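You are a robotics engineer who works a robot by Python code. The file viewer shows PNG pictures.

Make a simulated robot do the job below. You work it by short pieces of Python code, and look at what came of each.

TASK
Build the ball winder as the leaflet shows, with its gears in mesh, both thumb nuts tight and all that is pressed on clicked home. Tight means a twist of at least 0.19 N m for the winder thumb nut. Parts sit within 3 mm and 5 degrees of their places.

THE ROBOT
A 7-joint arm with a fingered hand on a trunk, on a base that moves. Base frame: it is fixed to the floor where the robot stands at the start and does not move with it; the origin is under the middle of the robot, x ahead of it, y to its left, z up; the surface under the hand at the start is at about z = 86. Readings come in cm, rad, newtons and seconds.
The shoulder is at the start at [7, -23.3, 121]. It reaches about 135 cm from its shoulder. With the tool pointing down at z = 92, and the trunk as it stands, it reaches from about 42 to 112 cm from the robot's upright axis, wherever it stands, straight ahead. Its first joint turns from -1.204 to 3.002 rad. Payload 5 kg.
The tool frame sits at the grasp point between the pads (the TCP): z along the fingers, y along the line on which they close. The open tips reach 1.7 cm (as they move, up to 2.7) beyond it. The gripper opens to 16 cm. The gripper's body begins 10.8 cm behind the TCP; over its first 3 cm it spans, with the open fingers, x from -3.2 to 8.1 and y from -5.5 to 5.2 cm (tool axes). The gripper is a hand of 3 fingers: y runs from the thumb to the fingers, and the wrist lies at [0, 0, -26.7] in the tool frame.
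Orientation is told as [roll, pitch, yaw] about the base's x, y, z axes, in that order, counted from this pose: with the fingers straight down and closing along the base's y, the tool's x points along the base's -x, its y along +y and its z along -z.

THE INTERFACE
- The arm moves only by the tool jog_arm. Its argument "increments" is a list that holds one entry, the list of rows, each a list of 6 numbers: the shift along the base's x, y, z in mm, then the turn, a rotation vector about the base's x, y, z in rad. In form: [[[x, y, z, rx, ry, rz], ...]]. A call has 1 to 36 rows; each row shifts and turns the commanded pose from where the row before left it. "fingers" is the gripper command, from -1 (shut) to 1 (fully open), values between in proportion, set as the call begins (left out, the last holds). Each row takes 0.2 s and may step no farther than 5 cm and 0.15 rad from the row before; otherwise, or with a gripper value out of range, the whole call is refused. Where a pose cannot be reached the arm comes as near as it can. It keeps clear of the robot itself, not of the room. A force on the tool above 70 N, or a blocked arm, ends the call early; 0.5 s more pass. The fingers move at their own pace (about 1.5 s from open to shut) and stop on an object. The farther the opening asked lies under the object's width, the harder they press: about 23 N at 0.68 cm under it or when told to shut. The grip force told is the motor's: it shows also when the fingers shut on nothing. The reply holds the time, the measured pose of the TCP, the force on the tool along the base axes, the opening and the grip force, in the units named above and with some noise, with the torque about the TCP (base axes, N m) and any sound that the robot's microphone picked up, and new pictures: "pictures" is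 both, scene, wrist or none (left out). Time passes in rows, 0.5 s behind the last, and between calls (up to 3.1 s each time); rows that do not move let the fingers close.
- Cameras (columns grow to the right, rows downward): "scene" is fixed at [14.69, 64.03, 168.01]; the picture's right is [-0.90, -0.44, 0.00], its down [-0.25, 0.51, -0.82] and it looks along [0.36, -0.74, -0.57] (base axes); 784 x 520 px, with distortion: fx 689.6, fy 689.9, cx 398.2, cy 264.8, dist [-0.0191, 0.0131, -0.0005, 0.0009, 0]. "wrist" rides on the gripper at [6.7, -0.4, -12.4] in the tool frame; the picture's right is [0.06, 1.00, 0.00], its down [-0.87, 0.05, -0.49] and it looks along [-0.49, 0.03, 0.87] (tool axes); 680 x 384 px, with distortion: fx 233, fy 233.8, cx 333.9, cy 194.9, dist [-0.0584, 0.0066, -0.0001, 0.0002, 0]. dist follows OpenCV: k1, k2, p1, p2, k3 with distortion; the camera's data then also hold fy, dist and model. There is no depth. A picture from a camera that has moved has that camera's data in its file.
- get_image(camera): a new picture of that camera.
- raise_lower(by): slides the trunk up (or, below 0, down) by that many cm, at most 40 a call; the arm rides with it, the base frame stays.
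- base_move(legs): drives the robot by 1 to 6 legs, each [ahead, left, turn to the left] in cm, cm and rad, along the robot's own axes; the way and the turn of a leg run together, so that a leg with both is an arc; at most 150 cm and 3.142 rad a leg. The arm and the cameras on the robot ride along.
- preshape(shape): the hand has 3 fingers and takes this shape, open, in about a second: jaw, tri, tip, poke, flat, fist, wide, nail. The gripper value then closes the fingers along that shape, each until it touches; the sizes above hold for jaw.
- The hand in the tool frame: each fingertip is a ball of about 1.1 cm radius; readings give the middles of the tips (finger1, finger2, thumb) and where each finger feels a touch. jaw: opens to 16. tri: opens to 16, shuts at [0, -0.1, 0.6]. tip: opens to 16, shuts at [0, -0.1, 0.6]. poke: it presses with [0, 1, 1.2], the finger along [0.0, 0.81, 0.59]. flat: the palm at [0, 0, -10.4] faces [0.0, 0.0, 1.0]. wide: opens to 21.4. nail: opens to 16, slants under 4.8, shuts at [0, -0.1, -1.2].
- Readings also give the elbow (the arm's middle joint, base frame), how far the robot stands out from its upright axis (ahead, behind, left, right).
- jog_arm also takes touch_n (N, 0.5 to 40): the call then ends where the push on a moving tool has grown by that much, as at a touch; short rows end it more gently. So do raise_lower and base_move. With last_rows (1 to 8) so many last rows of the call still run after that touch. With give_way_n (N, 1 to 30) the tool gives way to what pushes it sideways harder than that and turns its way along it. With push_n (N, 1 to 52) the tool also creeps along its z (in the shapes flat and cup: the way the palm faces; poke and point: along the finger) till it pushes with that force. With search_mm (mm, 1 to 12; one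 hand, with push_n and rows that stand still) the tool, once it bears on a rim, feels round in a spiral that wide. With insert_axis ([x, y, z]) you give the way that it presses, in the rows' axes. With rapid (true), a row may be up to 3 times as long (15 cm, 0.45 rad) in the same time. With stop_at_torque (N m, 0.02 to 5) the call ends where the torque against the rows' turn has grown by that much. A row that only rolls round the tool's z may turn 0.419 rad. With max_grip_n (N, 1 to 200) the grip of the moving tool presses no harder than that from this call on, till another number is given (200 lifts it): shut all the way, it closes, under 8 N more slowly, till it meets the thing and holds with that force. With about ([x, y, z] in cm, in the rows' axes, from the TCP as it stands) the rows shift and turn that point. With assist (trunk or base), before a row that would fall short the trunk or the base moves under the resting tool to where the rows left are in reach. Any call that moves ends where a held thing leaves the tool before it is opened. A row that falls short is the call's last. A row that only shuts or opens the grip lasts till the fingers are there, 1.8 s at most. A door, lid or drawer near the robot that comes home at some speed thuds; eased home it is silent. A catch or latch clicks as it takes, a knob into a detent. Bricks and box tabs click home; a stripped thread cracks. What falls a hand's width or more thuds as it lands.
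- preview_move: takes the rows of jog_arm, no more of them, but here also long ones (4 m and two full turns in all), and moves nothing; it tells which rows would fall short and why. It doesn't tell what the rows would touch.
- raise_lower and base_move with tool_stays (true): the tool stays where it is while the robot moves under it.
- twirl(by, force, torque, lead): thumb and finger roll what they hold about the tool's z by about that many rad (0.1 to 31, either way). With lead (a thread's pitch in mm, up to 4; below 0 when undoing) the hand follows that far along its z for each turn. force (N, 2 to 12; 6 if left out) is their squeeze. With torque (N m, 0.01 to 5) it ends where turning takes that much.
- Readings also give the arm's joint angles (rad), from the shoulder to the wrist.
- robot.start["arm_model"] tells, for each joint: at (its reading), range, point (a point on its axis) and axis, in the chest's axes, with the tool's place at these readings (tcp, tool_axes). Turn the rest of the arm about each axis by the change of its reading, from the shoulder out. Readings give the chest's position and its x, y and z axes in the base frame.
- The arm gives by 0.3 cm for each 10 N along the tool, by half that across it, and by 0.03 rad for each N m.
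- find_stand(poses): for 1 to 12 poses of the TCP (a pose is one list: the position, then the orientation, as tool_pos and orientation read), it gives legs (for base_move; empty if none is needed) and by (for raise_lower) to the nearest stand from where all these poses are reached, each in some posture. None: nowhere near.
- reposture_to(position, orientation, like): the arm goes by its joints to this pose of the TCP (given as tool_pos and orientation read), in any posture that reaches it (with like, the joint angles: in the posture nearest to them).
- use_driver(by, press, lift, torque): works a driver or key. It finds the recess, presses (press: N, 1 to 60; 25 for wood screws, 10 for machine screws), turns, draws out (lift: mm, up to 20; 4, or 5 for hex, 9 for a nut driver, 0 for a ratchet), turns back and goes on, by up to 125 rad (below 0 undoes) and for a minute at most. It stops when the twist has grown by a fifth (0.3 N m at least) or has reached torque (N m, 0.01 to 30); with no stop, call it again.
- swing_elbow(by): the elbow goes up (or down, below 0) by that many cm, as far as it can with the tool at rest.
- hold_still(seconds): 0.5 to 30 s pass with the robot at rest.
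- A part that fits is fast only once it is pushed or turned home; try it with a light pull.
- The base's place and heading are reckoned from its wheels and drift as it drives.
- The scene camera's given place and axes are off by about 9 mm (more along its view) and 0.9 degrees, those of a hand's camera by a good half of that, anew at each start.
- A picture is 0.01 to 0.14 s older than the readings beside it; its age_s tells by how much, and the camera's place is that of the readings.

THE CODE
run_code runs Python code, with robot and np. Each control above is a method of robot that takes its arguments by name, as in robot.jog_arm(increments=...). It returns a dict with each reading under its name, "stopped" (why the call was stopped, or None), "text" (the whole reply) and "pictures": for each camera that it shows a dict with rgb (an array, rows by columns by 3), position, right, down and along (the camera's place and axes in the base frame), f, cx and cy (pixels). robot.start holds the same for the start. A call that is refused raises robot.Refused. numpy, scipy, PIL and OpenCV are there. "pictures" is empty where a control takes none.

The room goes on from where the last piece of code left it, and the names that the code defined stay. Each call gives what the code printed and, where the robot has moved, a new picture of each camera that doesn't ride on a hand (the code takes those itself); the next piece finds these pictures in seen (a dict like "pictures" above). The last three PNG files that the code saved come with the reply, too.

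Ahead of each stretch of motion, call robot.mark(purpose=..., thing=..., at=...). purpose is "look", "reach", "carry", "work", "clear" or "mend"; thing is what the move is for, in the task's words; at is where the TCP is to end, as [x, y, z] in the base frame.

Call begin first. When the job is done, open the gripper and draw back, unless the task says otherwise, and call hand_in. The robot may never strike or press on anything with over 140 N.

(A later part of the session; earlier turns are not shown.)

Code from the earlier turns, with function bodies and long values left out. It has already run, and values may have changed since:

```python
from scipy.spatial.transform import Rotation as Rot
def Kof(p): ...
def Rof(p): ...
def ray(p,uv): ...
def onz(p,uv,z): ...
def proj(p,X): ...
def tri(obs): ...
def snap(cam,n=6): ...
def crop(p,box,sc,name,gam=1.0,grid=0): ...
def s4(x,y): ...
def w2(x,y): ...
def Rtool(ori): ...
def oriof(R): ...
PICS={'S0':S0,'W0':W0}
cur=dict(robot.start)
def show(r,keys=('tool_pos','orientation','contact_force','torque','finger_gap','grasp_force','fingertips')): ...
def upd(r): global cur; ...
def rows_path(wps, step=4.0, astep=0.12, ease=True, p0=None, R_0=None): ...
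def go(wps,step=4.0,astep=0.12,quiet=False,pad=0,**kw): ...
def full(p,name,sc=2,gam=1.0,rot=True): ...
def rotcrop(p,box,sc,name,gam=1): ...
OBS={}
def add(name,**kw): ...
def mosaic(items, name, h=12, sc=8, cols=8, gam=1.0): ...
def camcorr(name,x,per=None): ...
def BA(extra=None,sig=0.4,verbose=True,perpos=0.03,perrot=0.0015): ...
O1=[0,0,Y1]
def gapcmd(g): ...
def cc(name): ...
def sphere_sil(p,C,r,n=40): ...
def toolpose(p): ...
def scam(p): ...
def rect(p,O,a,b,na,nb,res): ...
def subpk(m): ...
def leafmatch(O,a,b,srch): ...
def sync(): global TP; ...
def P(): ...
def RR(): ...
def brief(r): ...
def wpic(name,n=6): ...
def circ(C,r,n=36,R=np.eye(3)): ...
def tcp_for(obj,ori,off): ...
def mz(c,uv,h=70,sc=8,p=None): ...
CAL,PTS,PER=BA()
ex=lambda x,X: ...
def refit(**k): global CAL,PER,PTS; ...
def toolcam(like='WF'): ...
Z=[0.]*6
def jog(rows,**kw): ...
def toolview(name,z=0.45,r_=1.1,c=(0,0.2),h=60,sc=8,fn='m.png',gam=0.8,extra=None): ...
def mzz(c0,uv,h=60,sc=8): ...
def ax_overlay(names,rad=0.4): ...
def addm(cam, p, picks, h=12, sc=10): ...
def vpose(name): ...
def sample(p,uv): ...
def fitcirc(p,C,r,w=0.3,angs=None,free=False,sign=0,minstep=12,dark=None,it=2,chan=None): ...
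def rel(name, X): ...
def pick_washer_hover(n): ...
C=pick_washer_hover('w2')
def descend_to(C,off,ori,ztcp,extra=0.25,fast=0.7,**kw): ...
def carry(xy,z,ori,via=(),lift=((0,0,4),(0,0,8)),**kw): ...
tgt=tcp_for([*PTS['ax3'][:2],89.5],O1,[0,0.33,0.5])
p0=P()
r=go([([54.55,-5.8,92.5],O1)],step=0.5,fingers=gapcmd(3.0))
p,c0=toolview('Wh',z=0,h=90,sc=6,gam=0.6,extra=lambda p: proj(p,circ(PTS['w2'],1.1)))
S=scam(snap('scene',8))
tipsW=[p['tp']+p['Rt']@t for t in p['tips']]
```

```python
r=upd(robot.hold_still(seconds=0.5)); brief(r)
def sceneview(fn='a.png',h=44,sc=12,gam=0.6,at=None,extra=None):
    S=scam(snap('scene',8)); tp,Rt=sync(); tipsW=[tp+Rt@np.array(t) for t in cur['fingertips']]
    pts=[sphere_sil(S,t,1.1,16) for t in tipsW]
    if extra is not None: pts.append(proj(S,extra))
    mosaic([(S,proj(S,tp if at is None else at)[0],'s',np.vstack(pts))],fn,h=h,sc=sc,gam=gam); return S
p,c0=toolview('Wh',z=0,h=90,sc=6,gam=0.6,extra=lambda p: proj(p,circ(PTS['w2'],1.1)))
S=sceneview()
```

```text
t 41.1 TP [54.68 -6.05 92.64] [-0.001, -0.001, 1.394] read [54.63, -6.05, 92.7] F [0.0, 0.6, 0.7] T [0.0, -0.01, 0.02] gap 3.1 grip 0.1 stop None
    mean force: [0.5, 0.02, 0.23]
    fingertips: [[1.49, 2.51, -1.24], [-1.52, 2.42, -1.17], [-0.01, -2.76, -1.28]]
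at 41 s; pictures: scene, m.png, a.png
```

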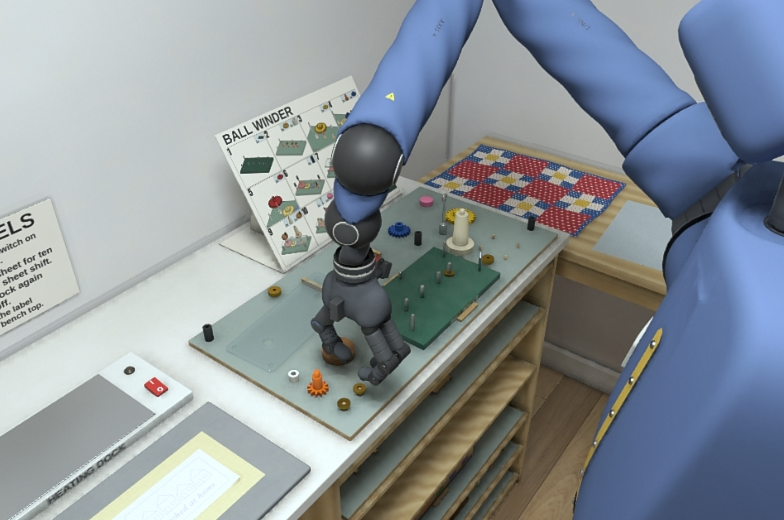

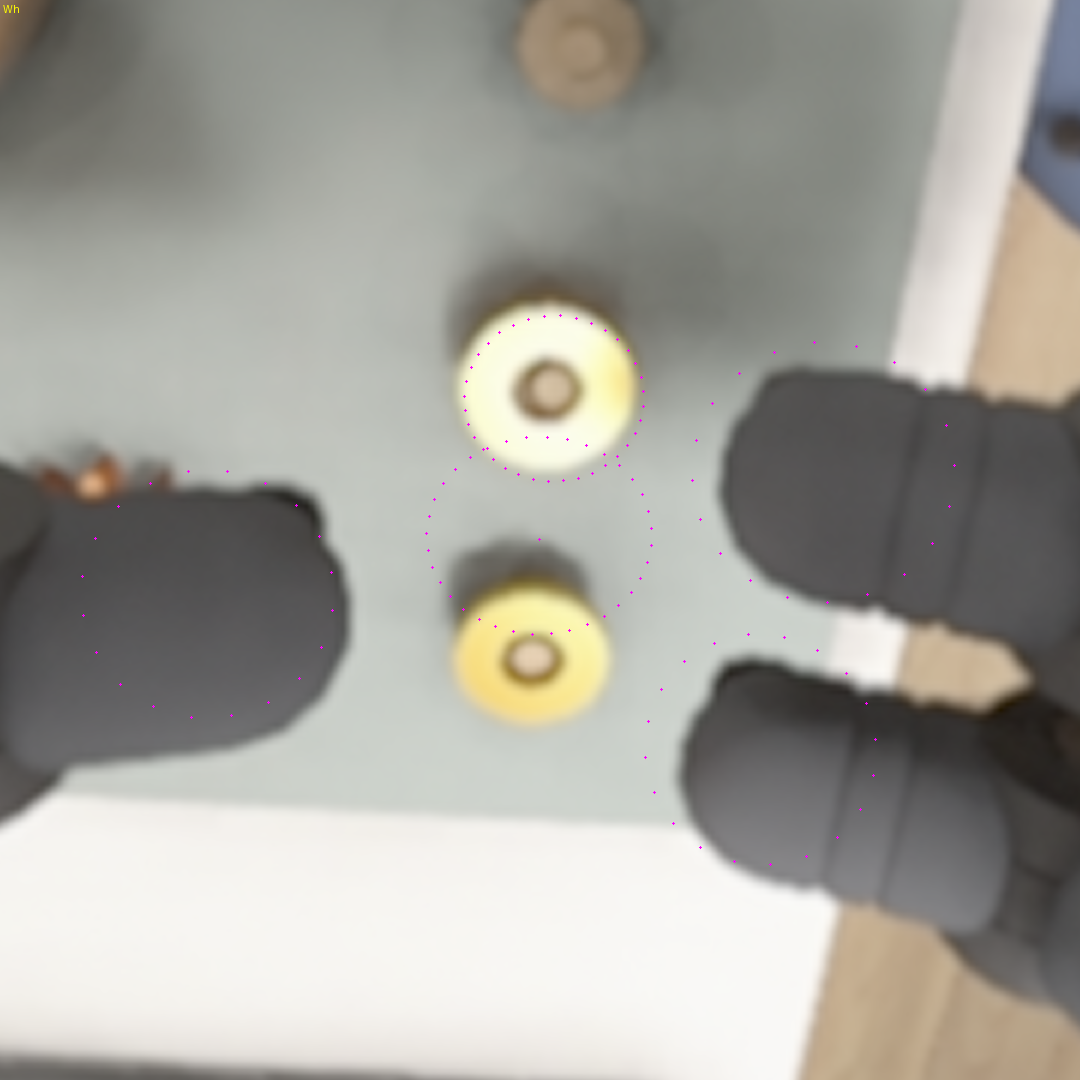

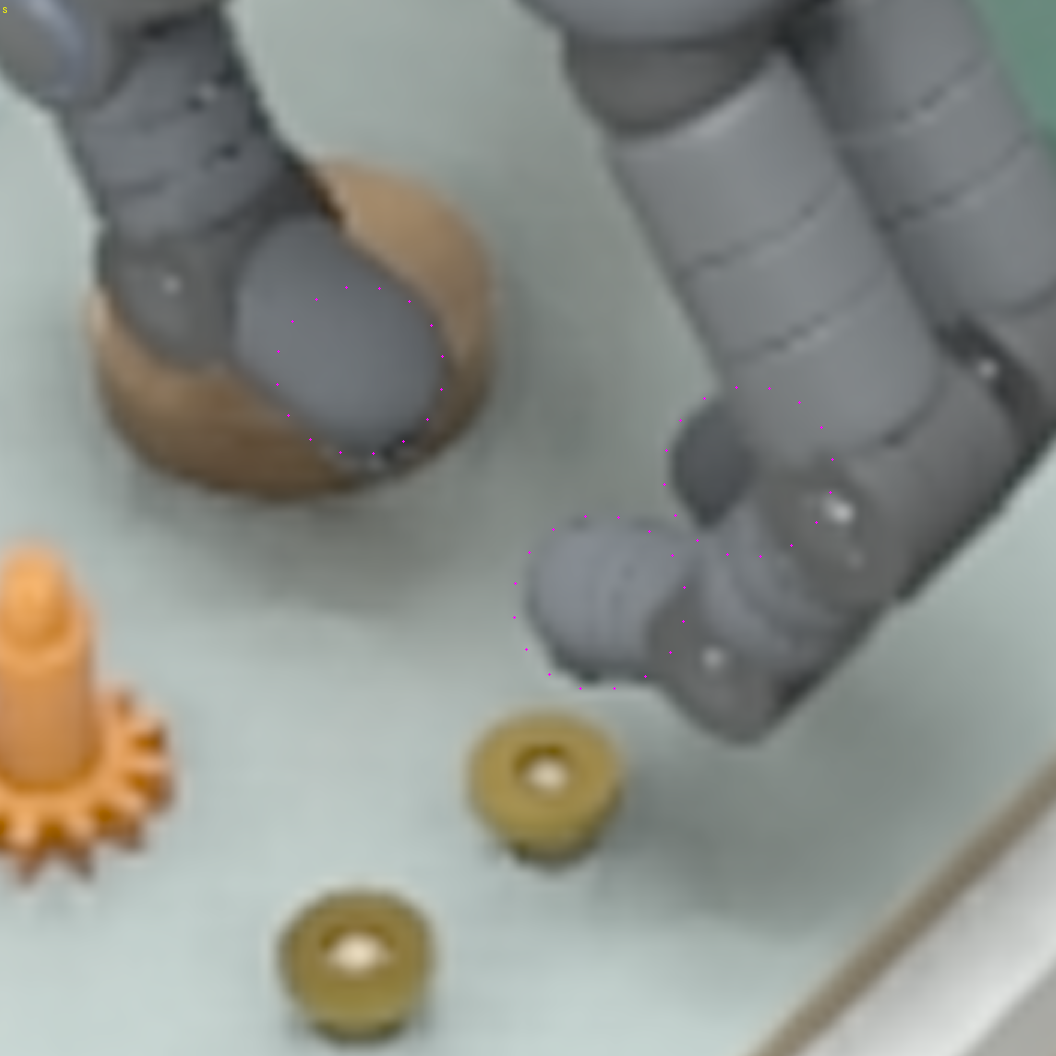

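```python
p=wpic('Wh'); C,r_,pts,e=fitcirc(p,PTS['w2'],1.08); print(C,e)
r=descend_to(C,(0,0.33),O1,87.9,extra=0.0,fast=1.0,touch_n=3.0)
p,c0=toolview('Wt',z=-0.85,c=(0,0.33),fn='a.png',gam=0.6)
```

```text
[54.38 -5.9  88.76] 0.017964984667914297
t 43.7 TP [54.79 -5.73 87.91] [-0.001, -0.002, 1.394] read [54.66, -5.9, 87.84] F [0.0, -0.2, -0.2] T [-0.03, 0.01, -0.02] gap 3.09 grip 0.1 stop None
    fingertips: [[1.49, 2.66, -1.17], [-1.53, 2.66, -1.2], [-0.01, -2.76, -1.28]]
at 44 s; pictures: scene, a.png
```

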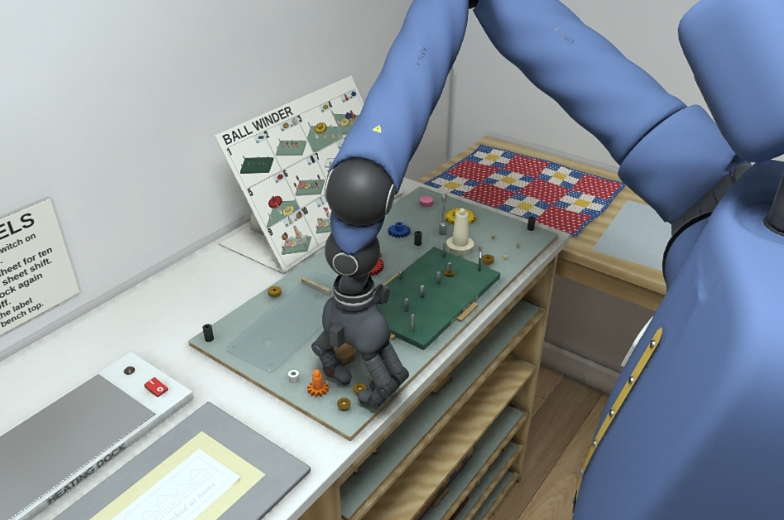

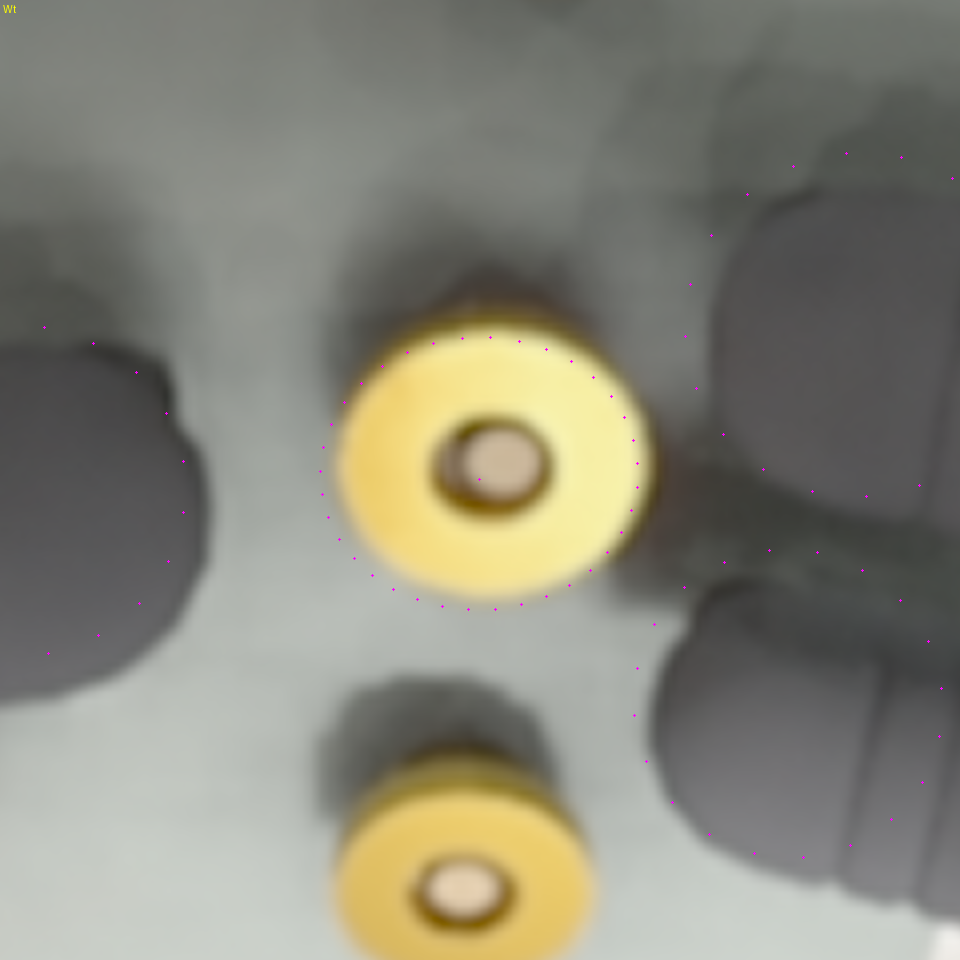

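```python
r=jog([[-1.0,-0.8,0,0,0,0],Z,Z,Z,Z],fingers=-1,max_grip_n=7)
p,c0=toolview('Wt',z=-0.85,c=(0,0.33),fn='a.png',gam=0.6)
r=jog([[0,0,4,0,0,0],[0,0,8,0,0,0],[0,0,8,0,0,0]])
p,c0=toolview('Wt',z=-0.85,c=(0,0.33),fn='m.png',gam=0.6)
```

```text
t 45.2 TP [54.63 -5.88 87.96] [-0.002, 0.001, 1.396] read [54.44, -5.86, 87.75] F [-0.2, -1.0, 1.4] T [0.02, 0.0, -0.04] gap 0.79 grip 6.7 stop None
    mean force: [-0.06, -0.03, 0.42]
    fingertips: [[1.5, 1.33, -1.2], [-1.49, 1.34, -1.25], [0.05, -1.7, -1.37]]
    touch: [[0.95, 0.48, -0.21], [-0.96, 0.69, -0.23], [0.23, -0.98, -0.28]]
t 46.4 TP [54.74 -5.91 89.82] [-0.002, -0.001, 1.394] read [54.41, -5.96, 89.79] F [-0.1, 0.0, 0.3] T [0.02, 0.0, 0.0] gap 0.69 grip 7.1 stop None
    fingertips: [[1.49, 1.23, -1.15], [-1.49, 1.34, -1.25], [0.05, -1.7, -1.37]]
    touch: [[0.9, 0.55, -0.21], [-0.91, 0.75, -0.26], [0.18, -0.87, -0.27]]
at 46 s; pictures: scene, a.png, m.png
```

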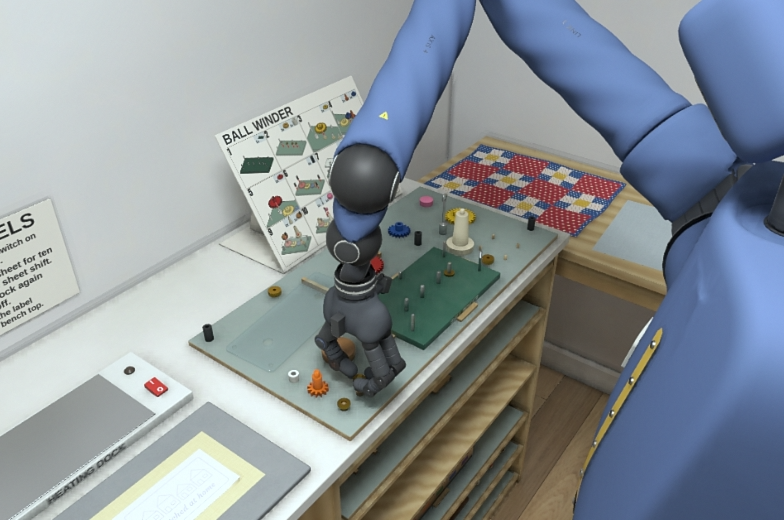

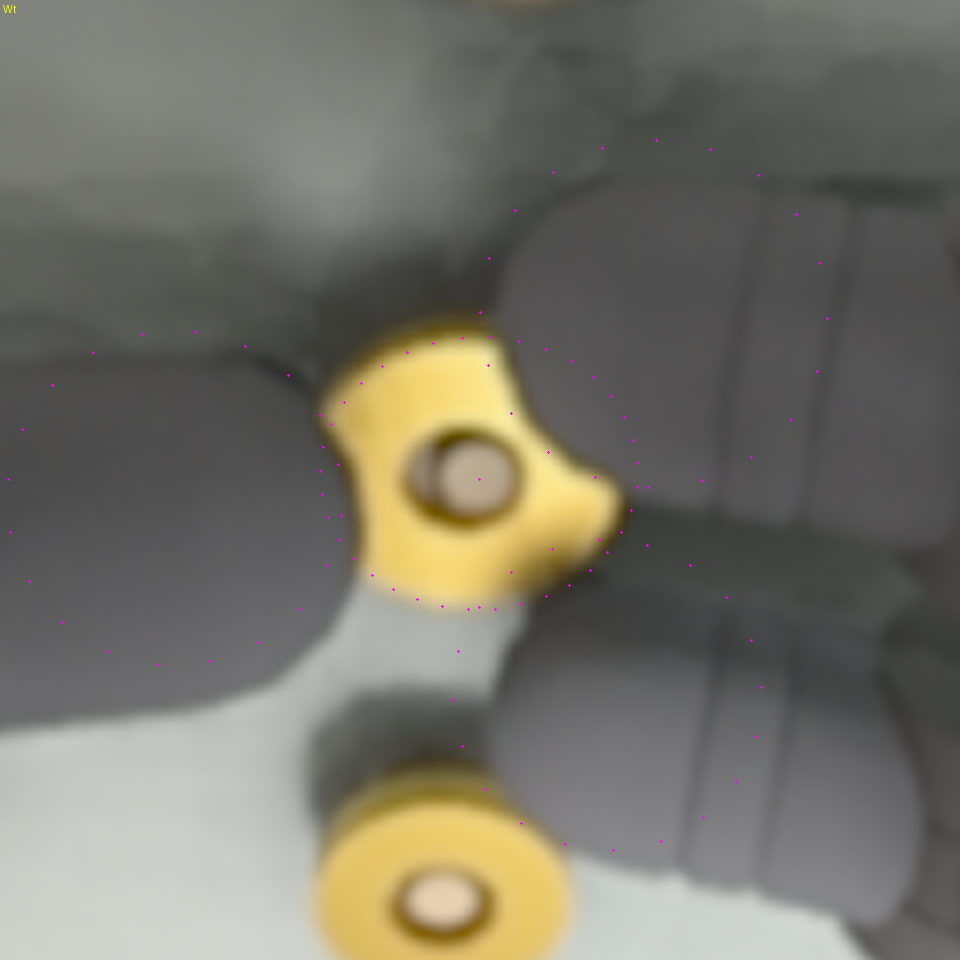

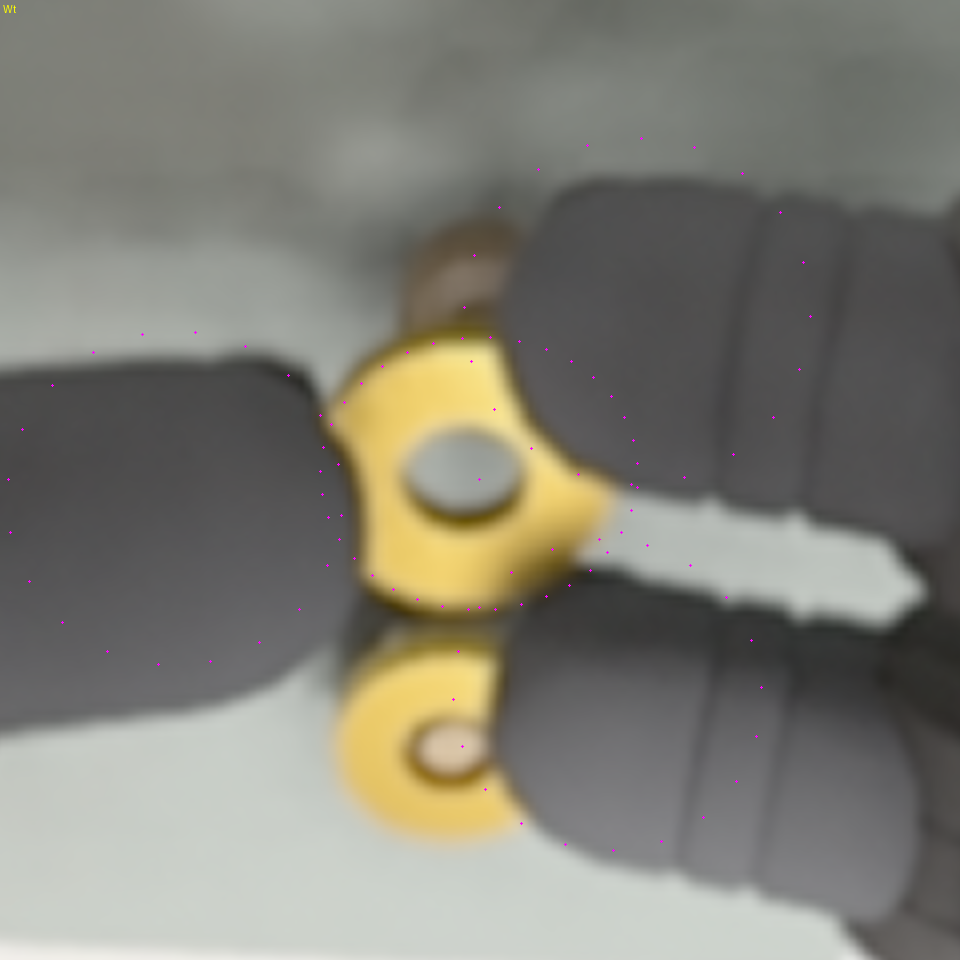

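```python
ex=lambda x,X: np.array([(X['tFL'][2]-87.2)/0.1,(X['w2'][2]-88.5)/0.08])
refit(verbose=False); TC=toolcam(); print(CAL,TC['position'],PTS['w2'],PTS['ax3'],PTS['bBL'])
off=onz(TC,mz(c0,(463,478)),-0.6); print(off)
tgt=tcp_for([*PTS['ax3'][:2],89.5],O1,[off[0],off[1],0])
robot.mark(purpose='carry',thing='brass washer',at=[float(tgt[0]),float(tgt[1]),89.1])
p0=P(); r=go([(p0+[0,-1.5,3.5],O1),(p0+[0,-6,5.2],O1),([tgt[0],tgt[1],95.0],O1)])
p,c0=toolview('W12',z=-0.6,c=off[:2],h=80,sc=7,extra=ax_overlay(['ax4','ax3','ax2']))
def tiles(p,names,fn='a.png'):
    names=[n for n in names if 8<proj(p,PTS[n])[0][0]<672 and 8<proj(p,PTS[n])[0][1]<376]
    mosaic([(p,proj(p,PTS[n])[0],n) for n in names],fn,h=12,sc=10,cols=6); print(names)
tiles(p,['ax1','ax2','ax3','ax4','sFR','sBR','gst','sBL','sFL','bBL','bFL','bFR','bBR'])
```

```text
[ 0.04 -0.36  0.61  0.01 -0.   -0.   -0.15 -0.34 -1.16 -0.   -0.01  0.  ] [  6.69  -0.32 -11.74] [54.31 -5.74 88.56] [ 54.12 -37.34  91.32] [ 64.88 -22.42  88.6 ]
[ 0.56 -0.37 -0.6 ]
t 48.9 TP [ 53.85 -36.59  95.16] [0.008, -0.001, 1.405] read [53.67, -36.66, 95.15] F [0.5, 0.6, 0.4] T [-0.02, 0.02, 0.0] gap 0.64 grip 7.7 stop None
    fingertips: [[1.49, 1.23, -1.15], [-1.52, 1.28, -1.26], [0.05, -1.7, -1.37]]
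    touch: [[0.95, 0.5, -0.09], [-0.86, 0.57, -0.17], [0.18, -0.89, -0.34]]
['ax1', 'ax2', 'ax3', 'ax4', 'sFR', 'gst', 'sBL', 'sFL', 'bBL', 'bFL']
at 49 s; pictures: scene, m.png, a.png
```

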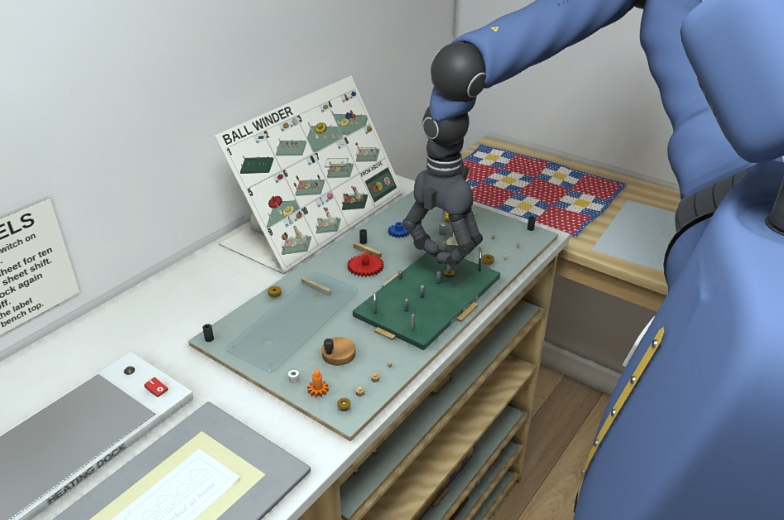

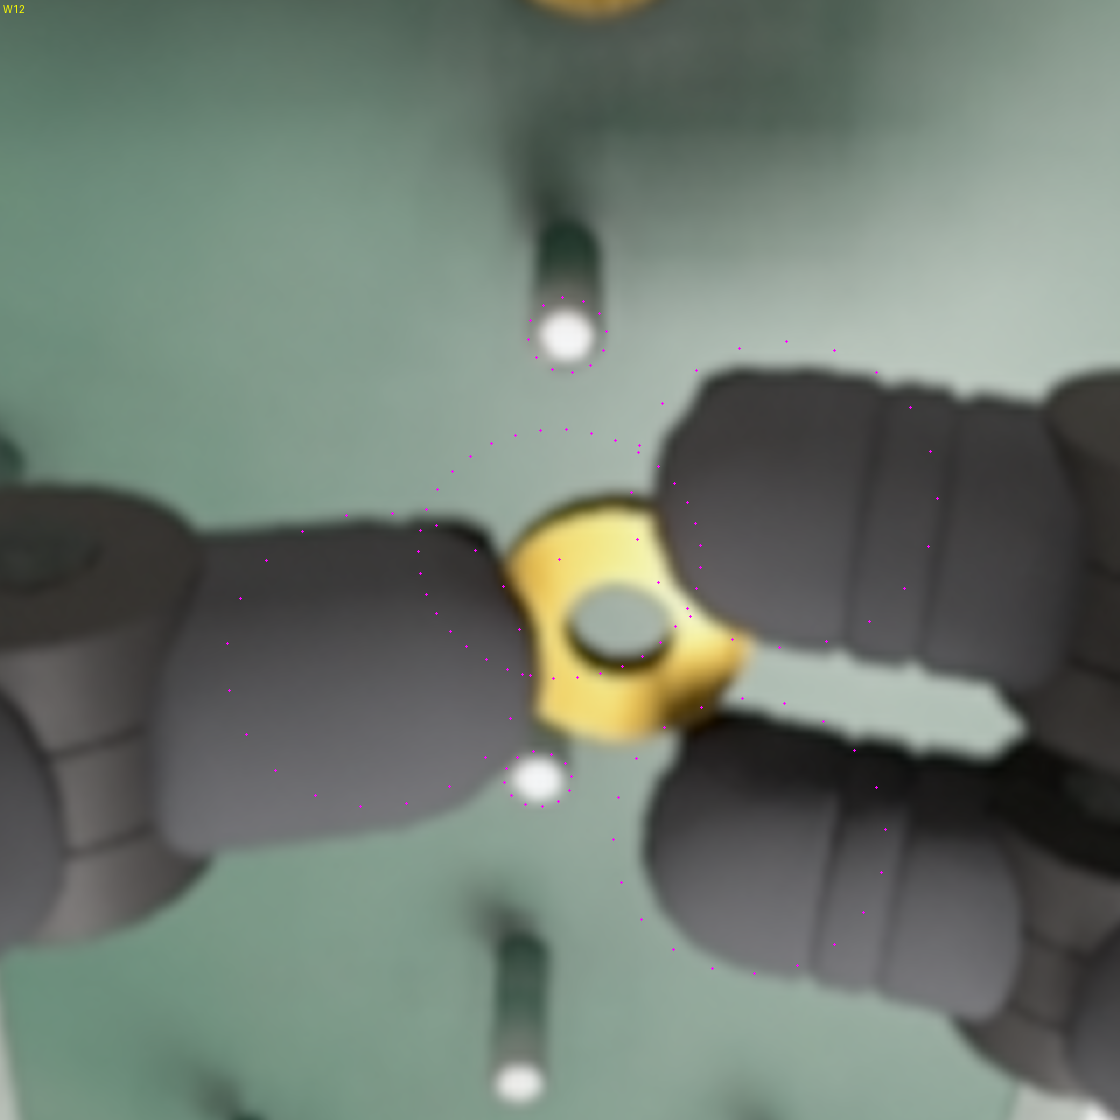

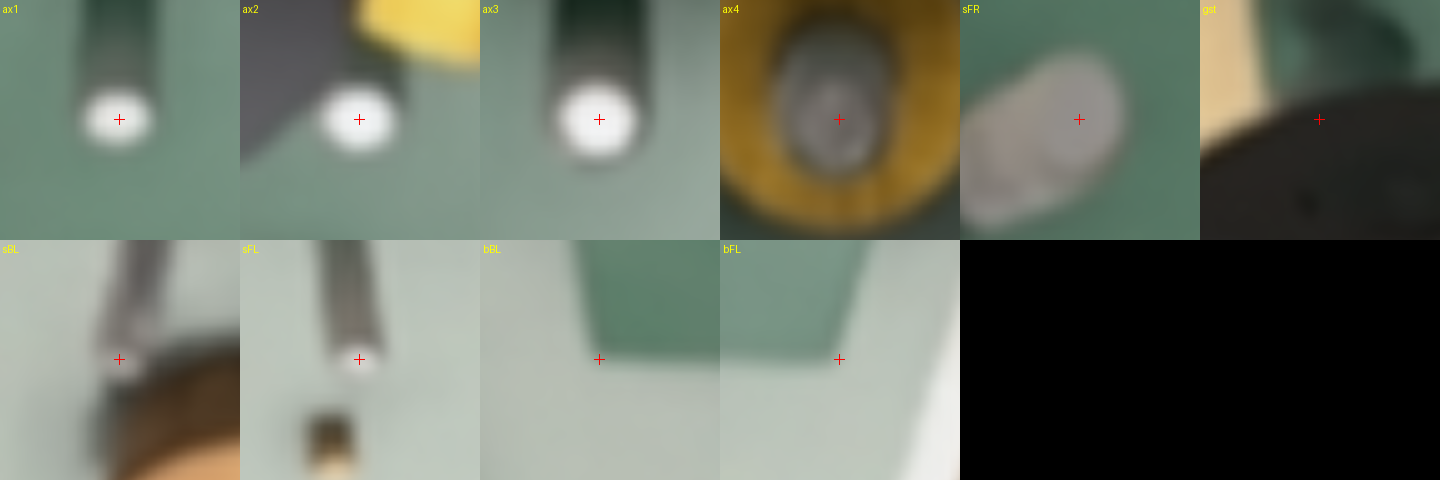

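```python
def picks(cam,p,pk): addm(cam,p,pk); refit(verbose=False); globals()['TC']=toolcam(); print(cam,'res',{n:np.round(proj(cc(cam),PTS[n])[0]-OBS[n][cam],1).tolist() for n in pk}); return vpose(cam)
uvw=mz(c0,(619,627),80,7)
vp,vR=picks('W12',p,{'ax1':(-2,-1),'ax2':(0,1),'ax3':(-1,0),'ax4':(-4,5),'sFR':(5,-10),'sBL':(0,0),'sFL':(0,0),'bBL':(-5,0),'bFL':(-4,7)})
off=onz(TC,uvw,-0.62); print(off,vp,oriof(vR).round(4).tolist())
def insert_rows(vp,vR,ori,off,target,ztouch,zend,slow=0.2,fast=1.0,mid=0.5):
    # off: part's entry point in tool frame; ztouch: TCP z where it would meet the pin's tip
    g=np.array(target)-Rtool(ori)@np.array(off); d=g-vp; rot=Rot.from_matrix(Rtool(ori)@vR.T).as_rotvec(); print('shift',d)
    h=vp[2]-(ztouch+0.4); n=max(1,int(np.ceil(h/fast))); k=min(n,2)
    rows=[[d[0]*10/k*(i<k),d[1]*10/k*(i<k),-h*10/n,*(rot*(i==0))] for i in range(n)]
    z=ztouch+0.4; z1=max(zend,ztouch-0.6); m=int(np.ceil((z-z1)/slow)); rows+=[[0,0,-(z-z1)*10/m,0,0,0]]*m
    if z1>zend+1e-6: m=int(np.ceil((z1-zend)/mid)); rows+=[[0,0,-(z1-zend)*10/m,0,0,0]]*m
    return rows
r=jog(insert_rows(vp,vR,O1,[off[0],off[1],-0.22],PTS['ax3'],PTS['ax3'][2]-0.22,89.0),touch_n=4.0)
p,c0=toolview('Wt',z=-0.62,c=off[:2],gam=0.7,extra=ax_overlay(['ax3']))
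```

```text
W12 res {'ax1': [0.0, 0.1], 'ax2': [-0.1, -0.0], 'ax3': [-0.0, 0.1], 'ax4': [0.2, -0.3], 'sFR': [-0.1, 0.1], 'sBL': [-0.2, 0.1], 'sFL': [-0.1, 0.1], 'bBL': [0.2, 0.0], 'bFL': [0.2, -0.4]}
[-0.01  0.13 -0.62] [ 53.84 -36.58  95.14] [0.008, -0.0009, 1.4053]
shift [ 0.41 -0.79 -4.03]
t 52.6 TP [ 54.39 -37.57  88.92] [-0.004, 0.003, 1.394] read [54.18, -37.69, 88.99] F [0.3, 2.2, 0.6] T [-0.01, 0.02, -0.03] gap 0.64 grip 7.5 stop None
    fingertips: [[1.49, 1.23, -1.15], [-1.52, 1.28, -1.26], [0.05, -1.7, -1.37]]
    touch: [[0.86, 0.43, -0.17], [-0.97, 0.66, -0.22], [0.17, -1.04, -0.28]]
at 53 s; pictures: scene, m.png
```

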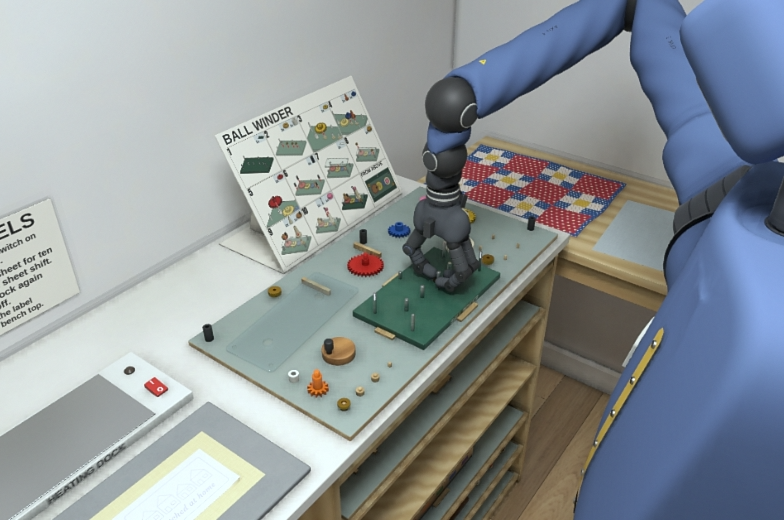

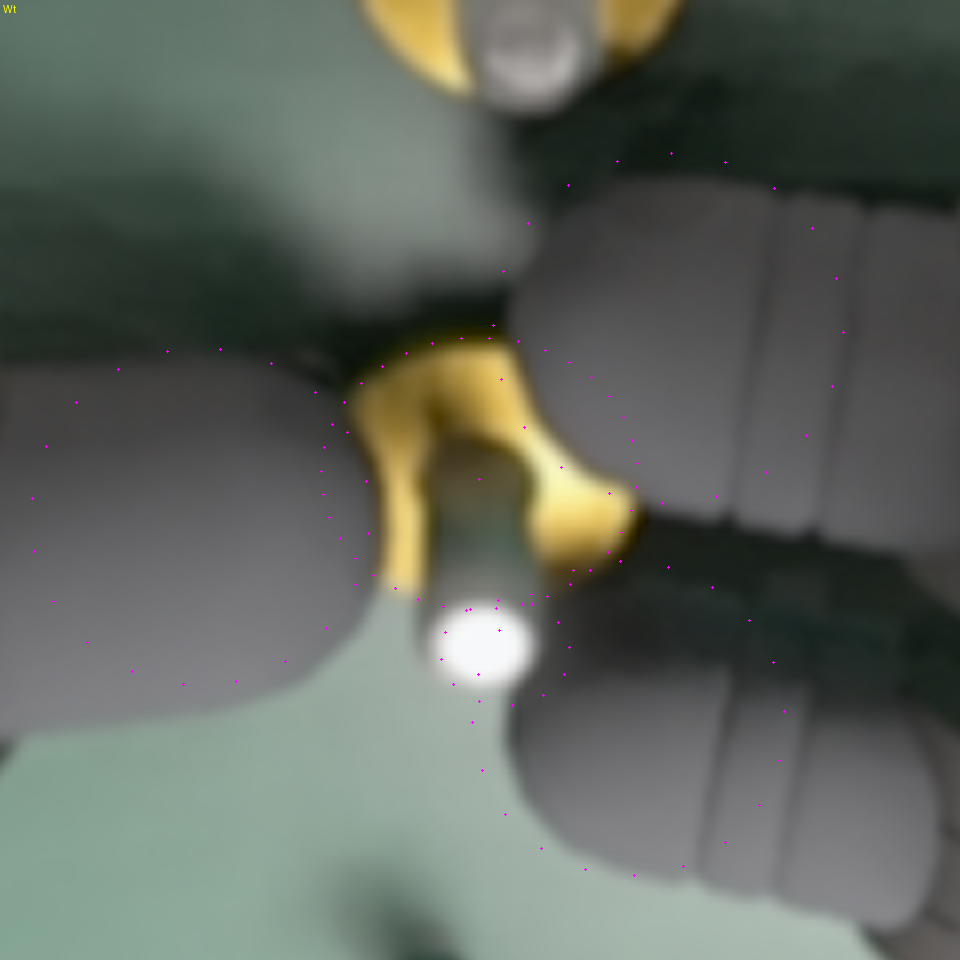

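```python
robot.mark(purpose='clear',thing='brass washer',at=[54.3,-37.5,95])
r=jog([[0,0.5,0,0,0,0],Z],fingers=gapcmd(3.0),max_grip_n=200)
print(PTS['otop'],PTS['knob'],PTS['white'])
O2=[0,0,0.65]
g=tcp_for([*PTS['w1'][:2],87.9],O2,[0,0.2,0])
robot.mark(purpose='reach',thing='brass washer',at=[float(x) for x in g])
p0=P(); r=go([(p0+[0,0,4],O1),(p0+[0,3,6.3],O1),(g+[-1,-12,7.3],[0,0,0.9]),(g+[0,-2,6],O2),(g+[0,0,3.6],O2)])
p=wpic('Wh'); C,r_,pts,e=fitcirc(p,PTS['w1'],1.08,free=True); print(C,r_,len(pts),e)
mosaic([(p,proj(p,C)[0],'w1',proj(p,pts))],'m.png',h=110,sc=5,gam=0.8)
S=sceneview(at=PTS['ax3'],h=44)
```

```text
t 54.1 TP [ 54.35 -37.54  88.91] [-0.004, 0.003, 1.394] read [54.13, -37.66, 88.99] F [-0.7, 0.3, -0.9] T [-0.02, -0.01, -0.02] gap 2.89 grip 0.1 stop None
    fingertips: [[1.52, 2.5, -1.21], [-1.51, 2.58, -1.16], [0.05, -2.8, -1.29]]
[60.63 -3.45 91.5 ] [ 62.71 -10.47  91.37] [65.54 -3.73 88.68]
t 57.1 TP [55.1  -2.07 91.4 ] [-0.003, 0.002, 0.65] read [54.89, -2.03, 91.44] F [0.0, -0.9, 0.0] T [0.0, 0.02, 0.01] gap 2.89 grip 0.1 stop None
    fingertips: [[1.52, 2.5, -1.21], [-1.51, 2.58, -1.16], [0.05, -2.8, -1.29]]
[55.06 -1.83 88.54] 1.0467533999425014 48 0.006083370759554896
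at 57 s; pictures: scene, m.png, a.png
```

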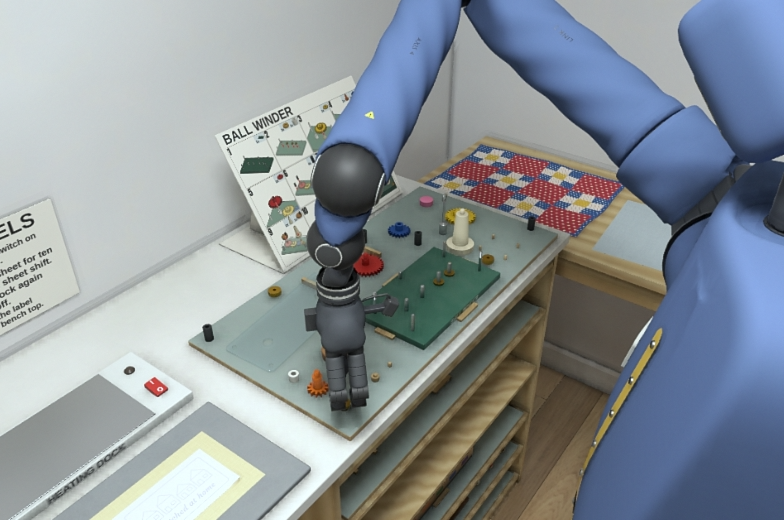

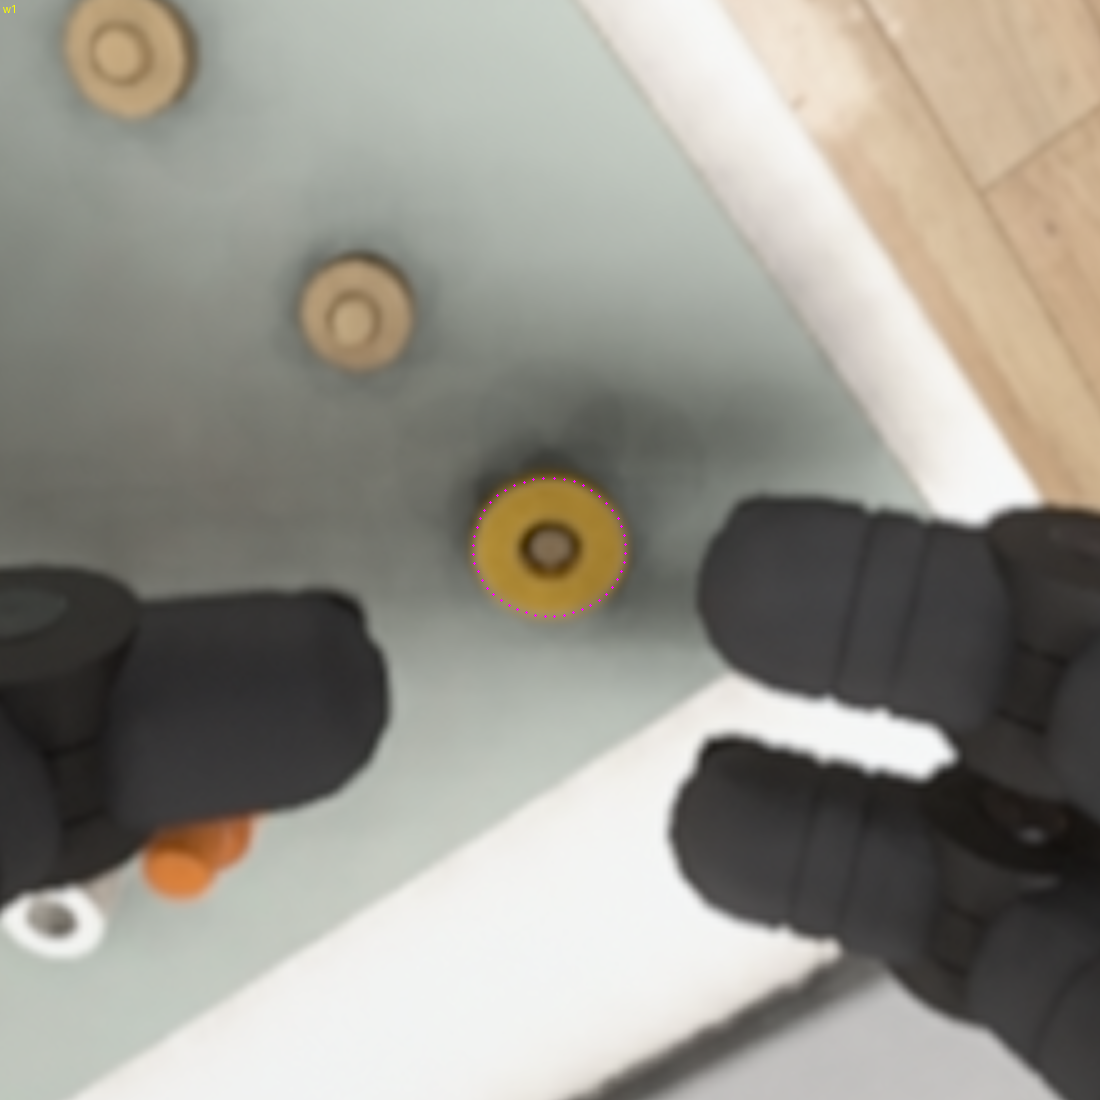

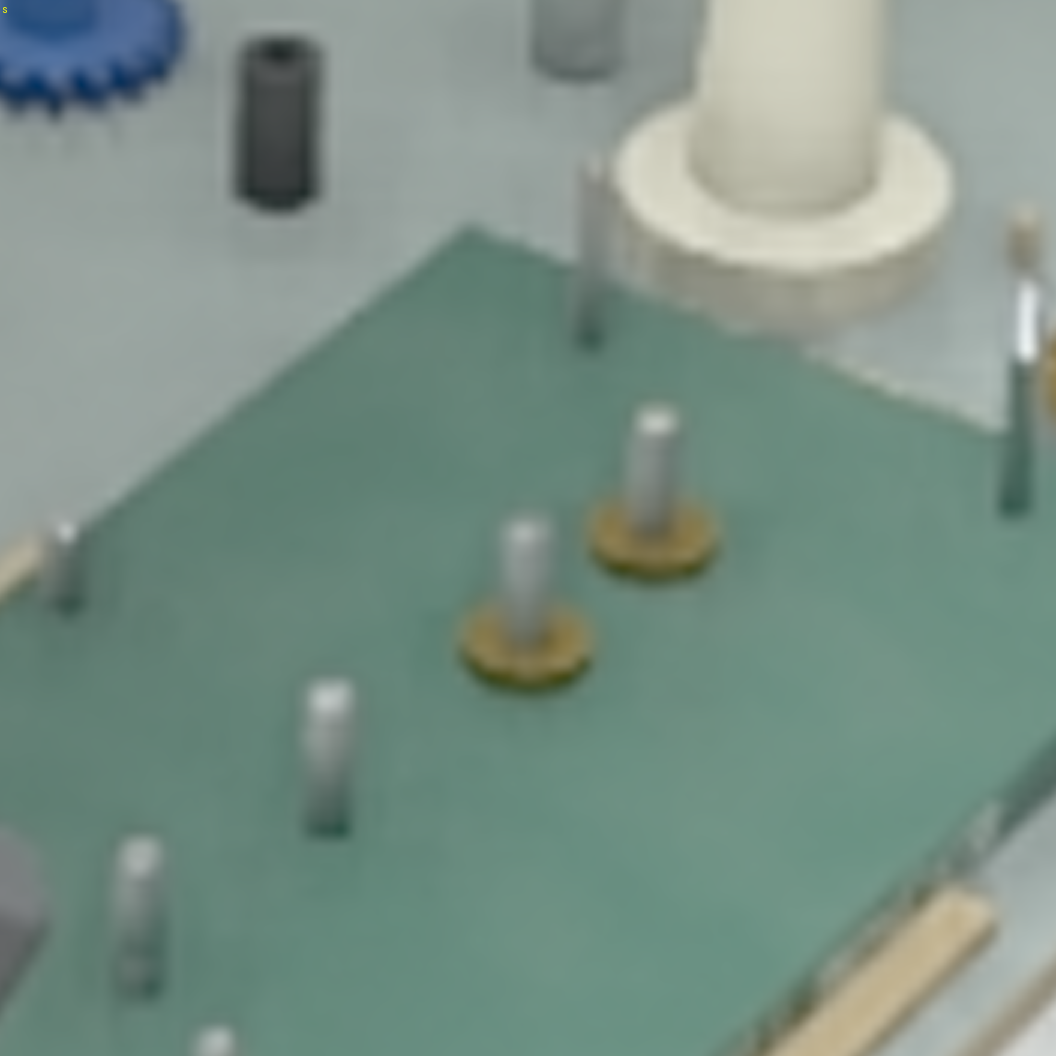

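```python
c0=proj(p,C)[0]; PICS['W13']=PICS['Wh']
OBS['w1']['W13']=c0; OBS['white']['W13']=mz(c0,(51,920),110,5); OBS['otop']['W13']=mz(c0,(179,872),110,5)
r=descend_to(C,(0,0.17),O2,87.85,extra=0.0,fast=1.0,touch_n=3.0)
assert r['stopped'] is None
r=jog([Z,Z,Z],fingers=-1,max_grip_n=7)
p,c0=toolview('Wt',z=-0.62,c=(0,0.15),fn='a.png',gam=0.6)
```

```text
t 59.3 TP [54.95 -1.91 88.01] [-0.001, 0.0, 0.645] read [54.75, -1.95, 87.87] F [0.9, -0.9, -0.9] T [0.0, 0.0, 0.01] gap 2.89 grip 0.1 stop None
    fingertips: [[1.52, 2.5, -1.21], [-1.51, 2.58, -1.16], [0.05, -2.8, -1.29]]
t 61.1 TP [55.06 -1.82 88.17] [0.001, -0.001, 0.646] read [54.98, -1.91, 87.99] F [0.0, -0.7, 0.8] T [0.0, 0.03, 0.0] gap 0.43 grip 6.9 stop None
    mean force: [0.02, 0.02, 0.91]
    fingertips: [[1.52, 0.98, -1.13], [-1.46, 1.14, -1.11], [-0.02, -1.86, -1.27]]
    touch: [[0.84, 0.28, -0.23], [-0.92, 0.45, -0.18], [0.01, -1.0, -0.15]]
at 61 s; pictures: scene, a.png
```

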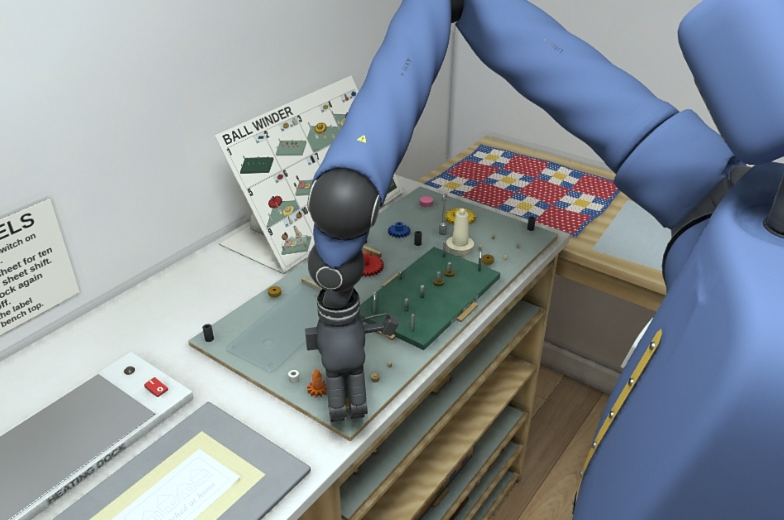

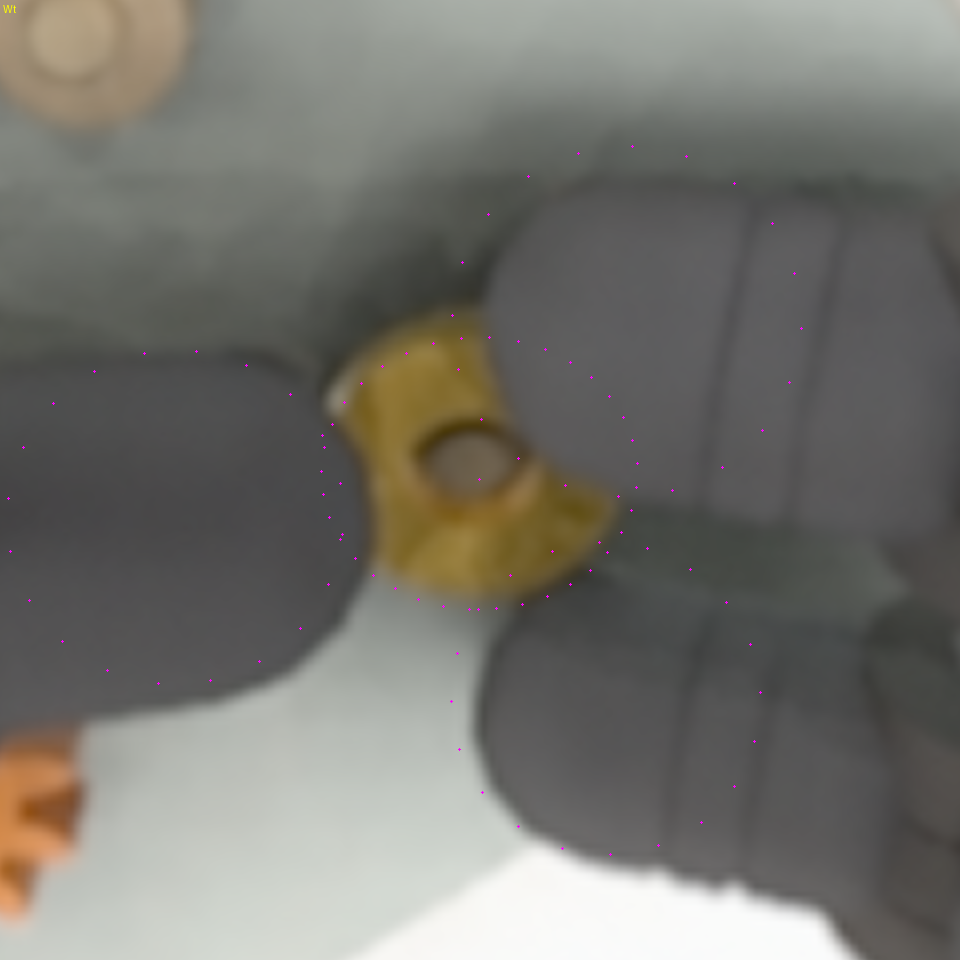

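```python
tgt=tcp_for([*PTS['ax2'][:2],89.5],O1,[0.03,0.1,0])
robot.mark(purpose='carry',thing='brass washer',at=[float(tgt[0]),float(tgt[1]),89.0])
p0=P(); r=carry(tgt,95.0,O1,via=[(p0+[0,-1,5],O2),(p0+[0,-6,7],[0,0,0.8])],lift=((0,0,4),(0,0,8),(0,0,12)))
p,c0=toolview('W14',z=-0.45,c=(0.03,0.1),h=80,sc=7,extra=ax_overlay(['ax1','ax3','ax2']))
tiles(p,['ax1','ax2','ax3','gst','sBL','sFL','bBL','bFL'])
```

```text
t 64.3 TP [ 55.29 -31.82  94.71] [-0.0, -0.002, 1.394] read [55.1, -31.9, 94.73] F [0.5, 0.3, -0.5] T [-0.02, 0.03, 0.04] gap 0.4 grip 6.6 stop None
    fingertips: [[1.46, 1.13, -1.14], [-1.55, 1.09, -1.2], [-0.05, -1.8, -1.35]]
    touch: [[0.97, 0.36, -0.2], [-0.9, 0.38, -0.19], [0.0, -0.96, -0.18]]
['ax1', 'ax2', 'ax3', 'gst', 'sBL', 'sFL', 'bBL', 'bFL']
at 64 s; pictures: scene, m.png, a.png
```

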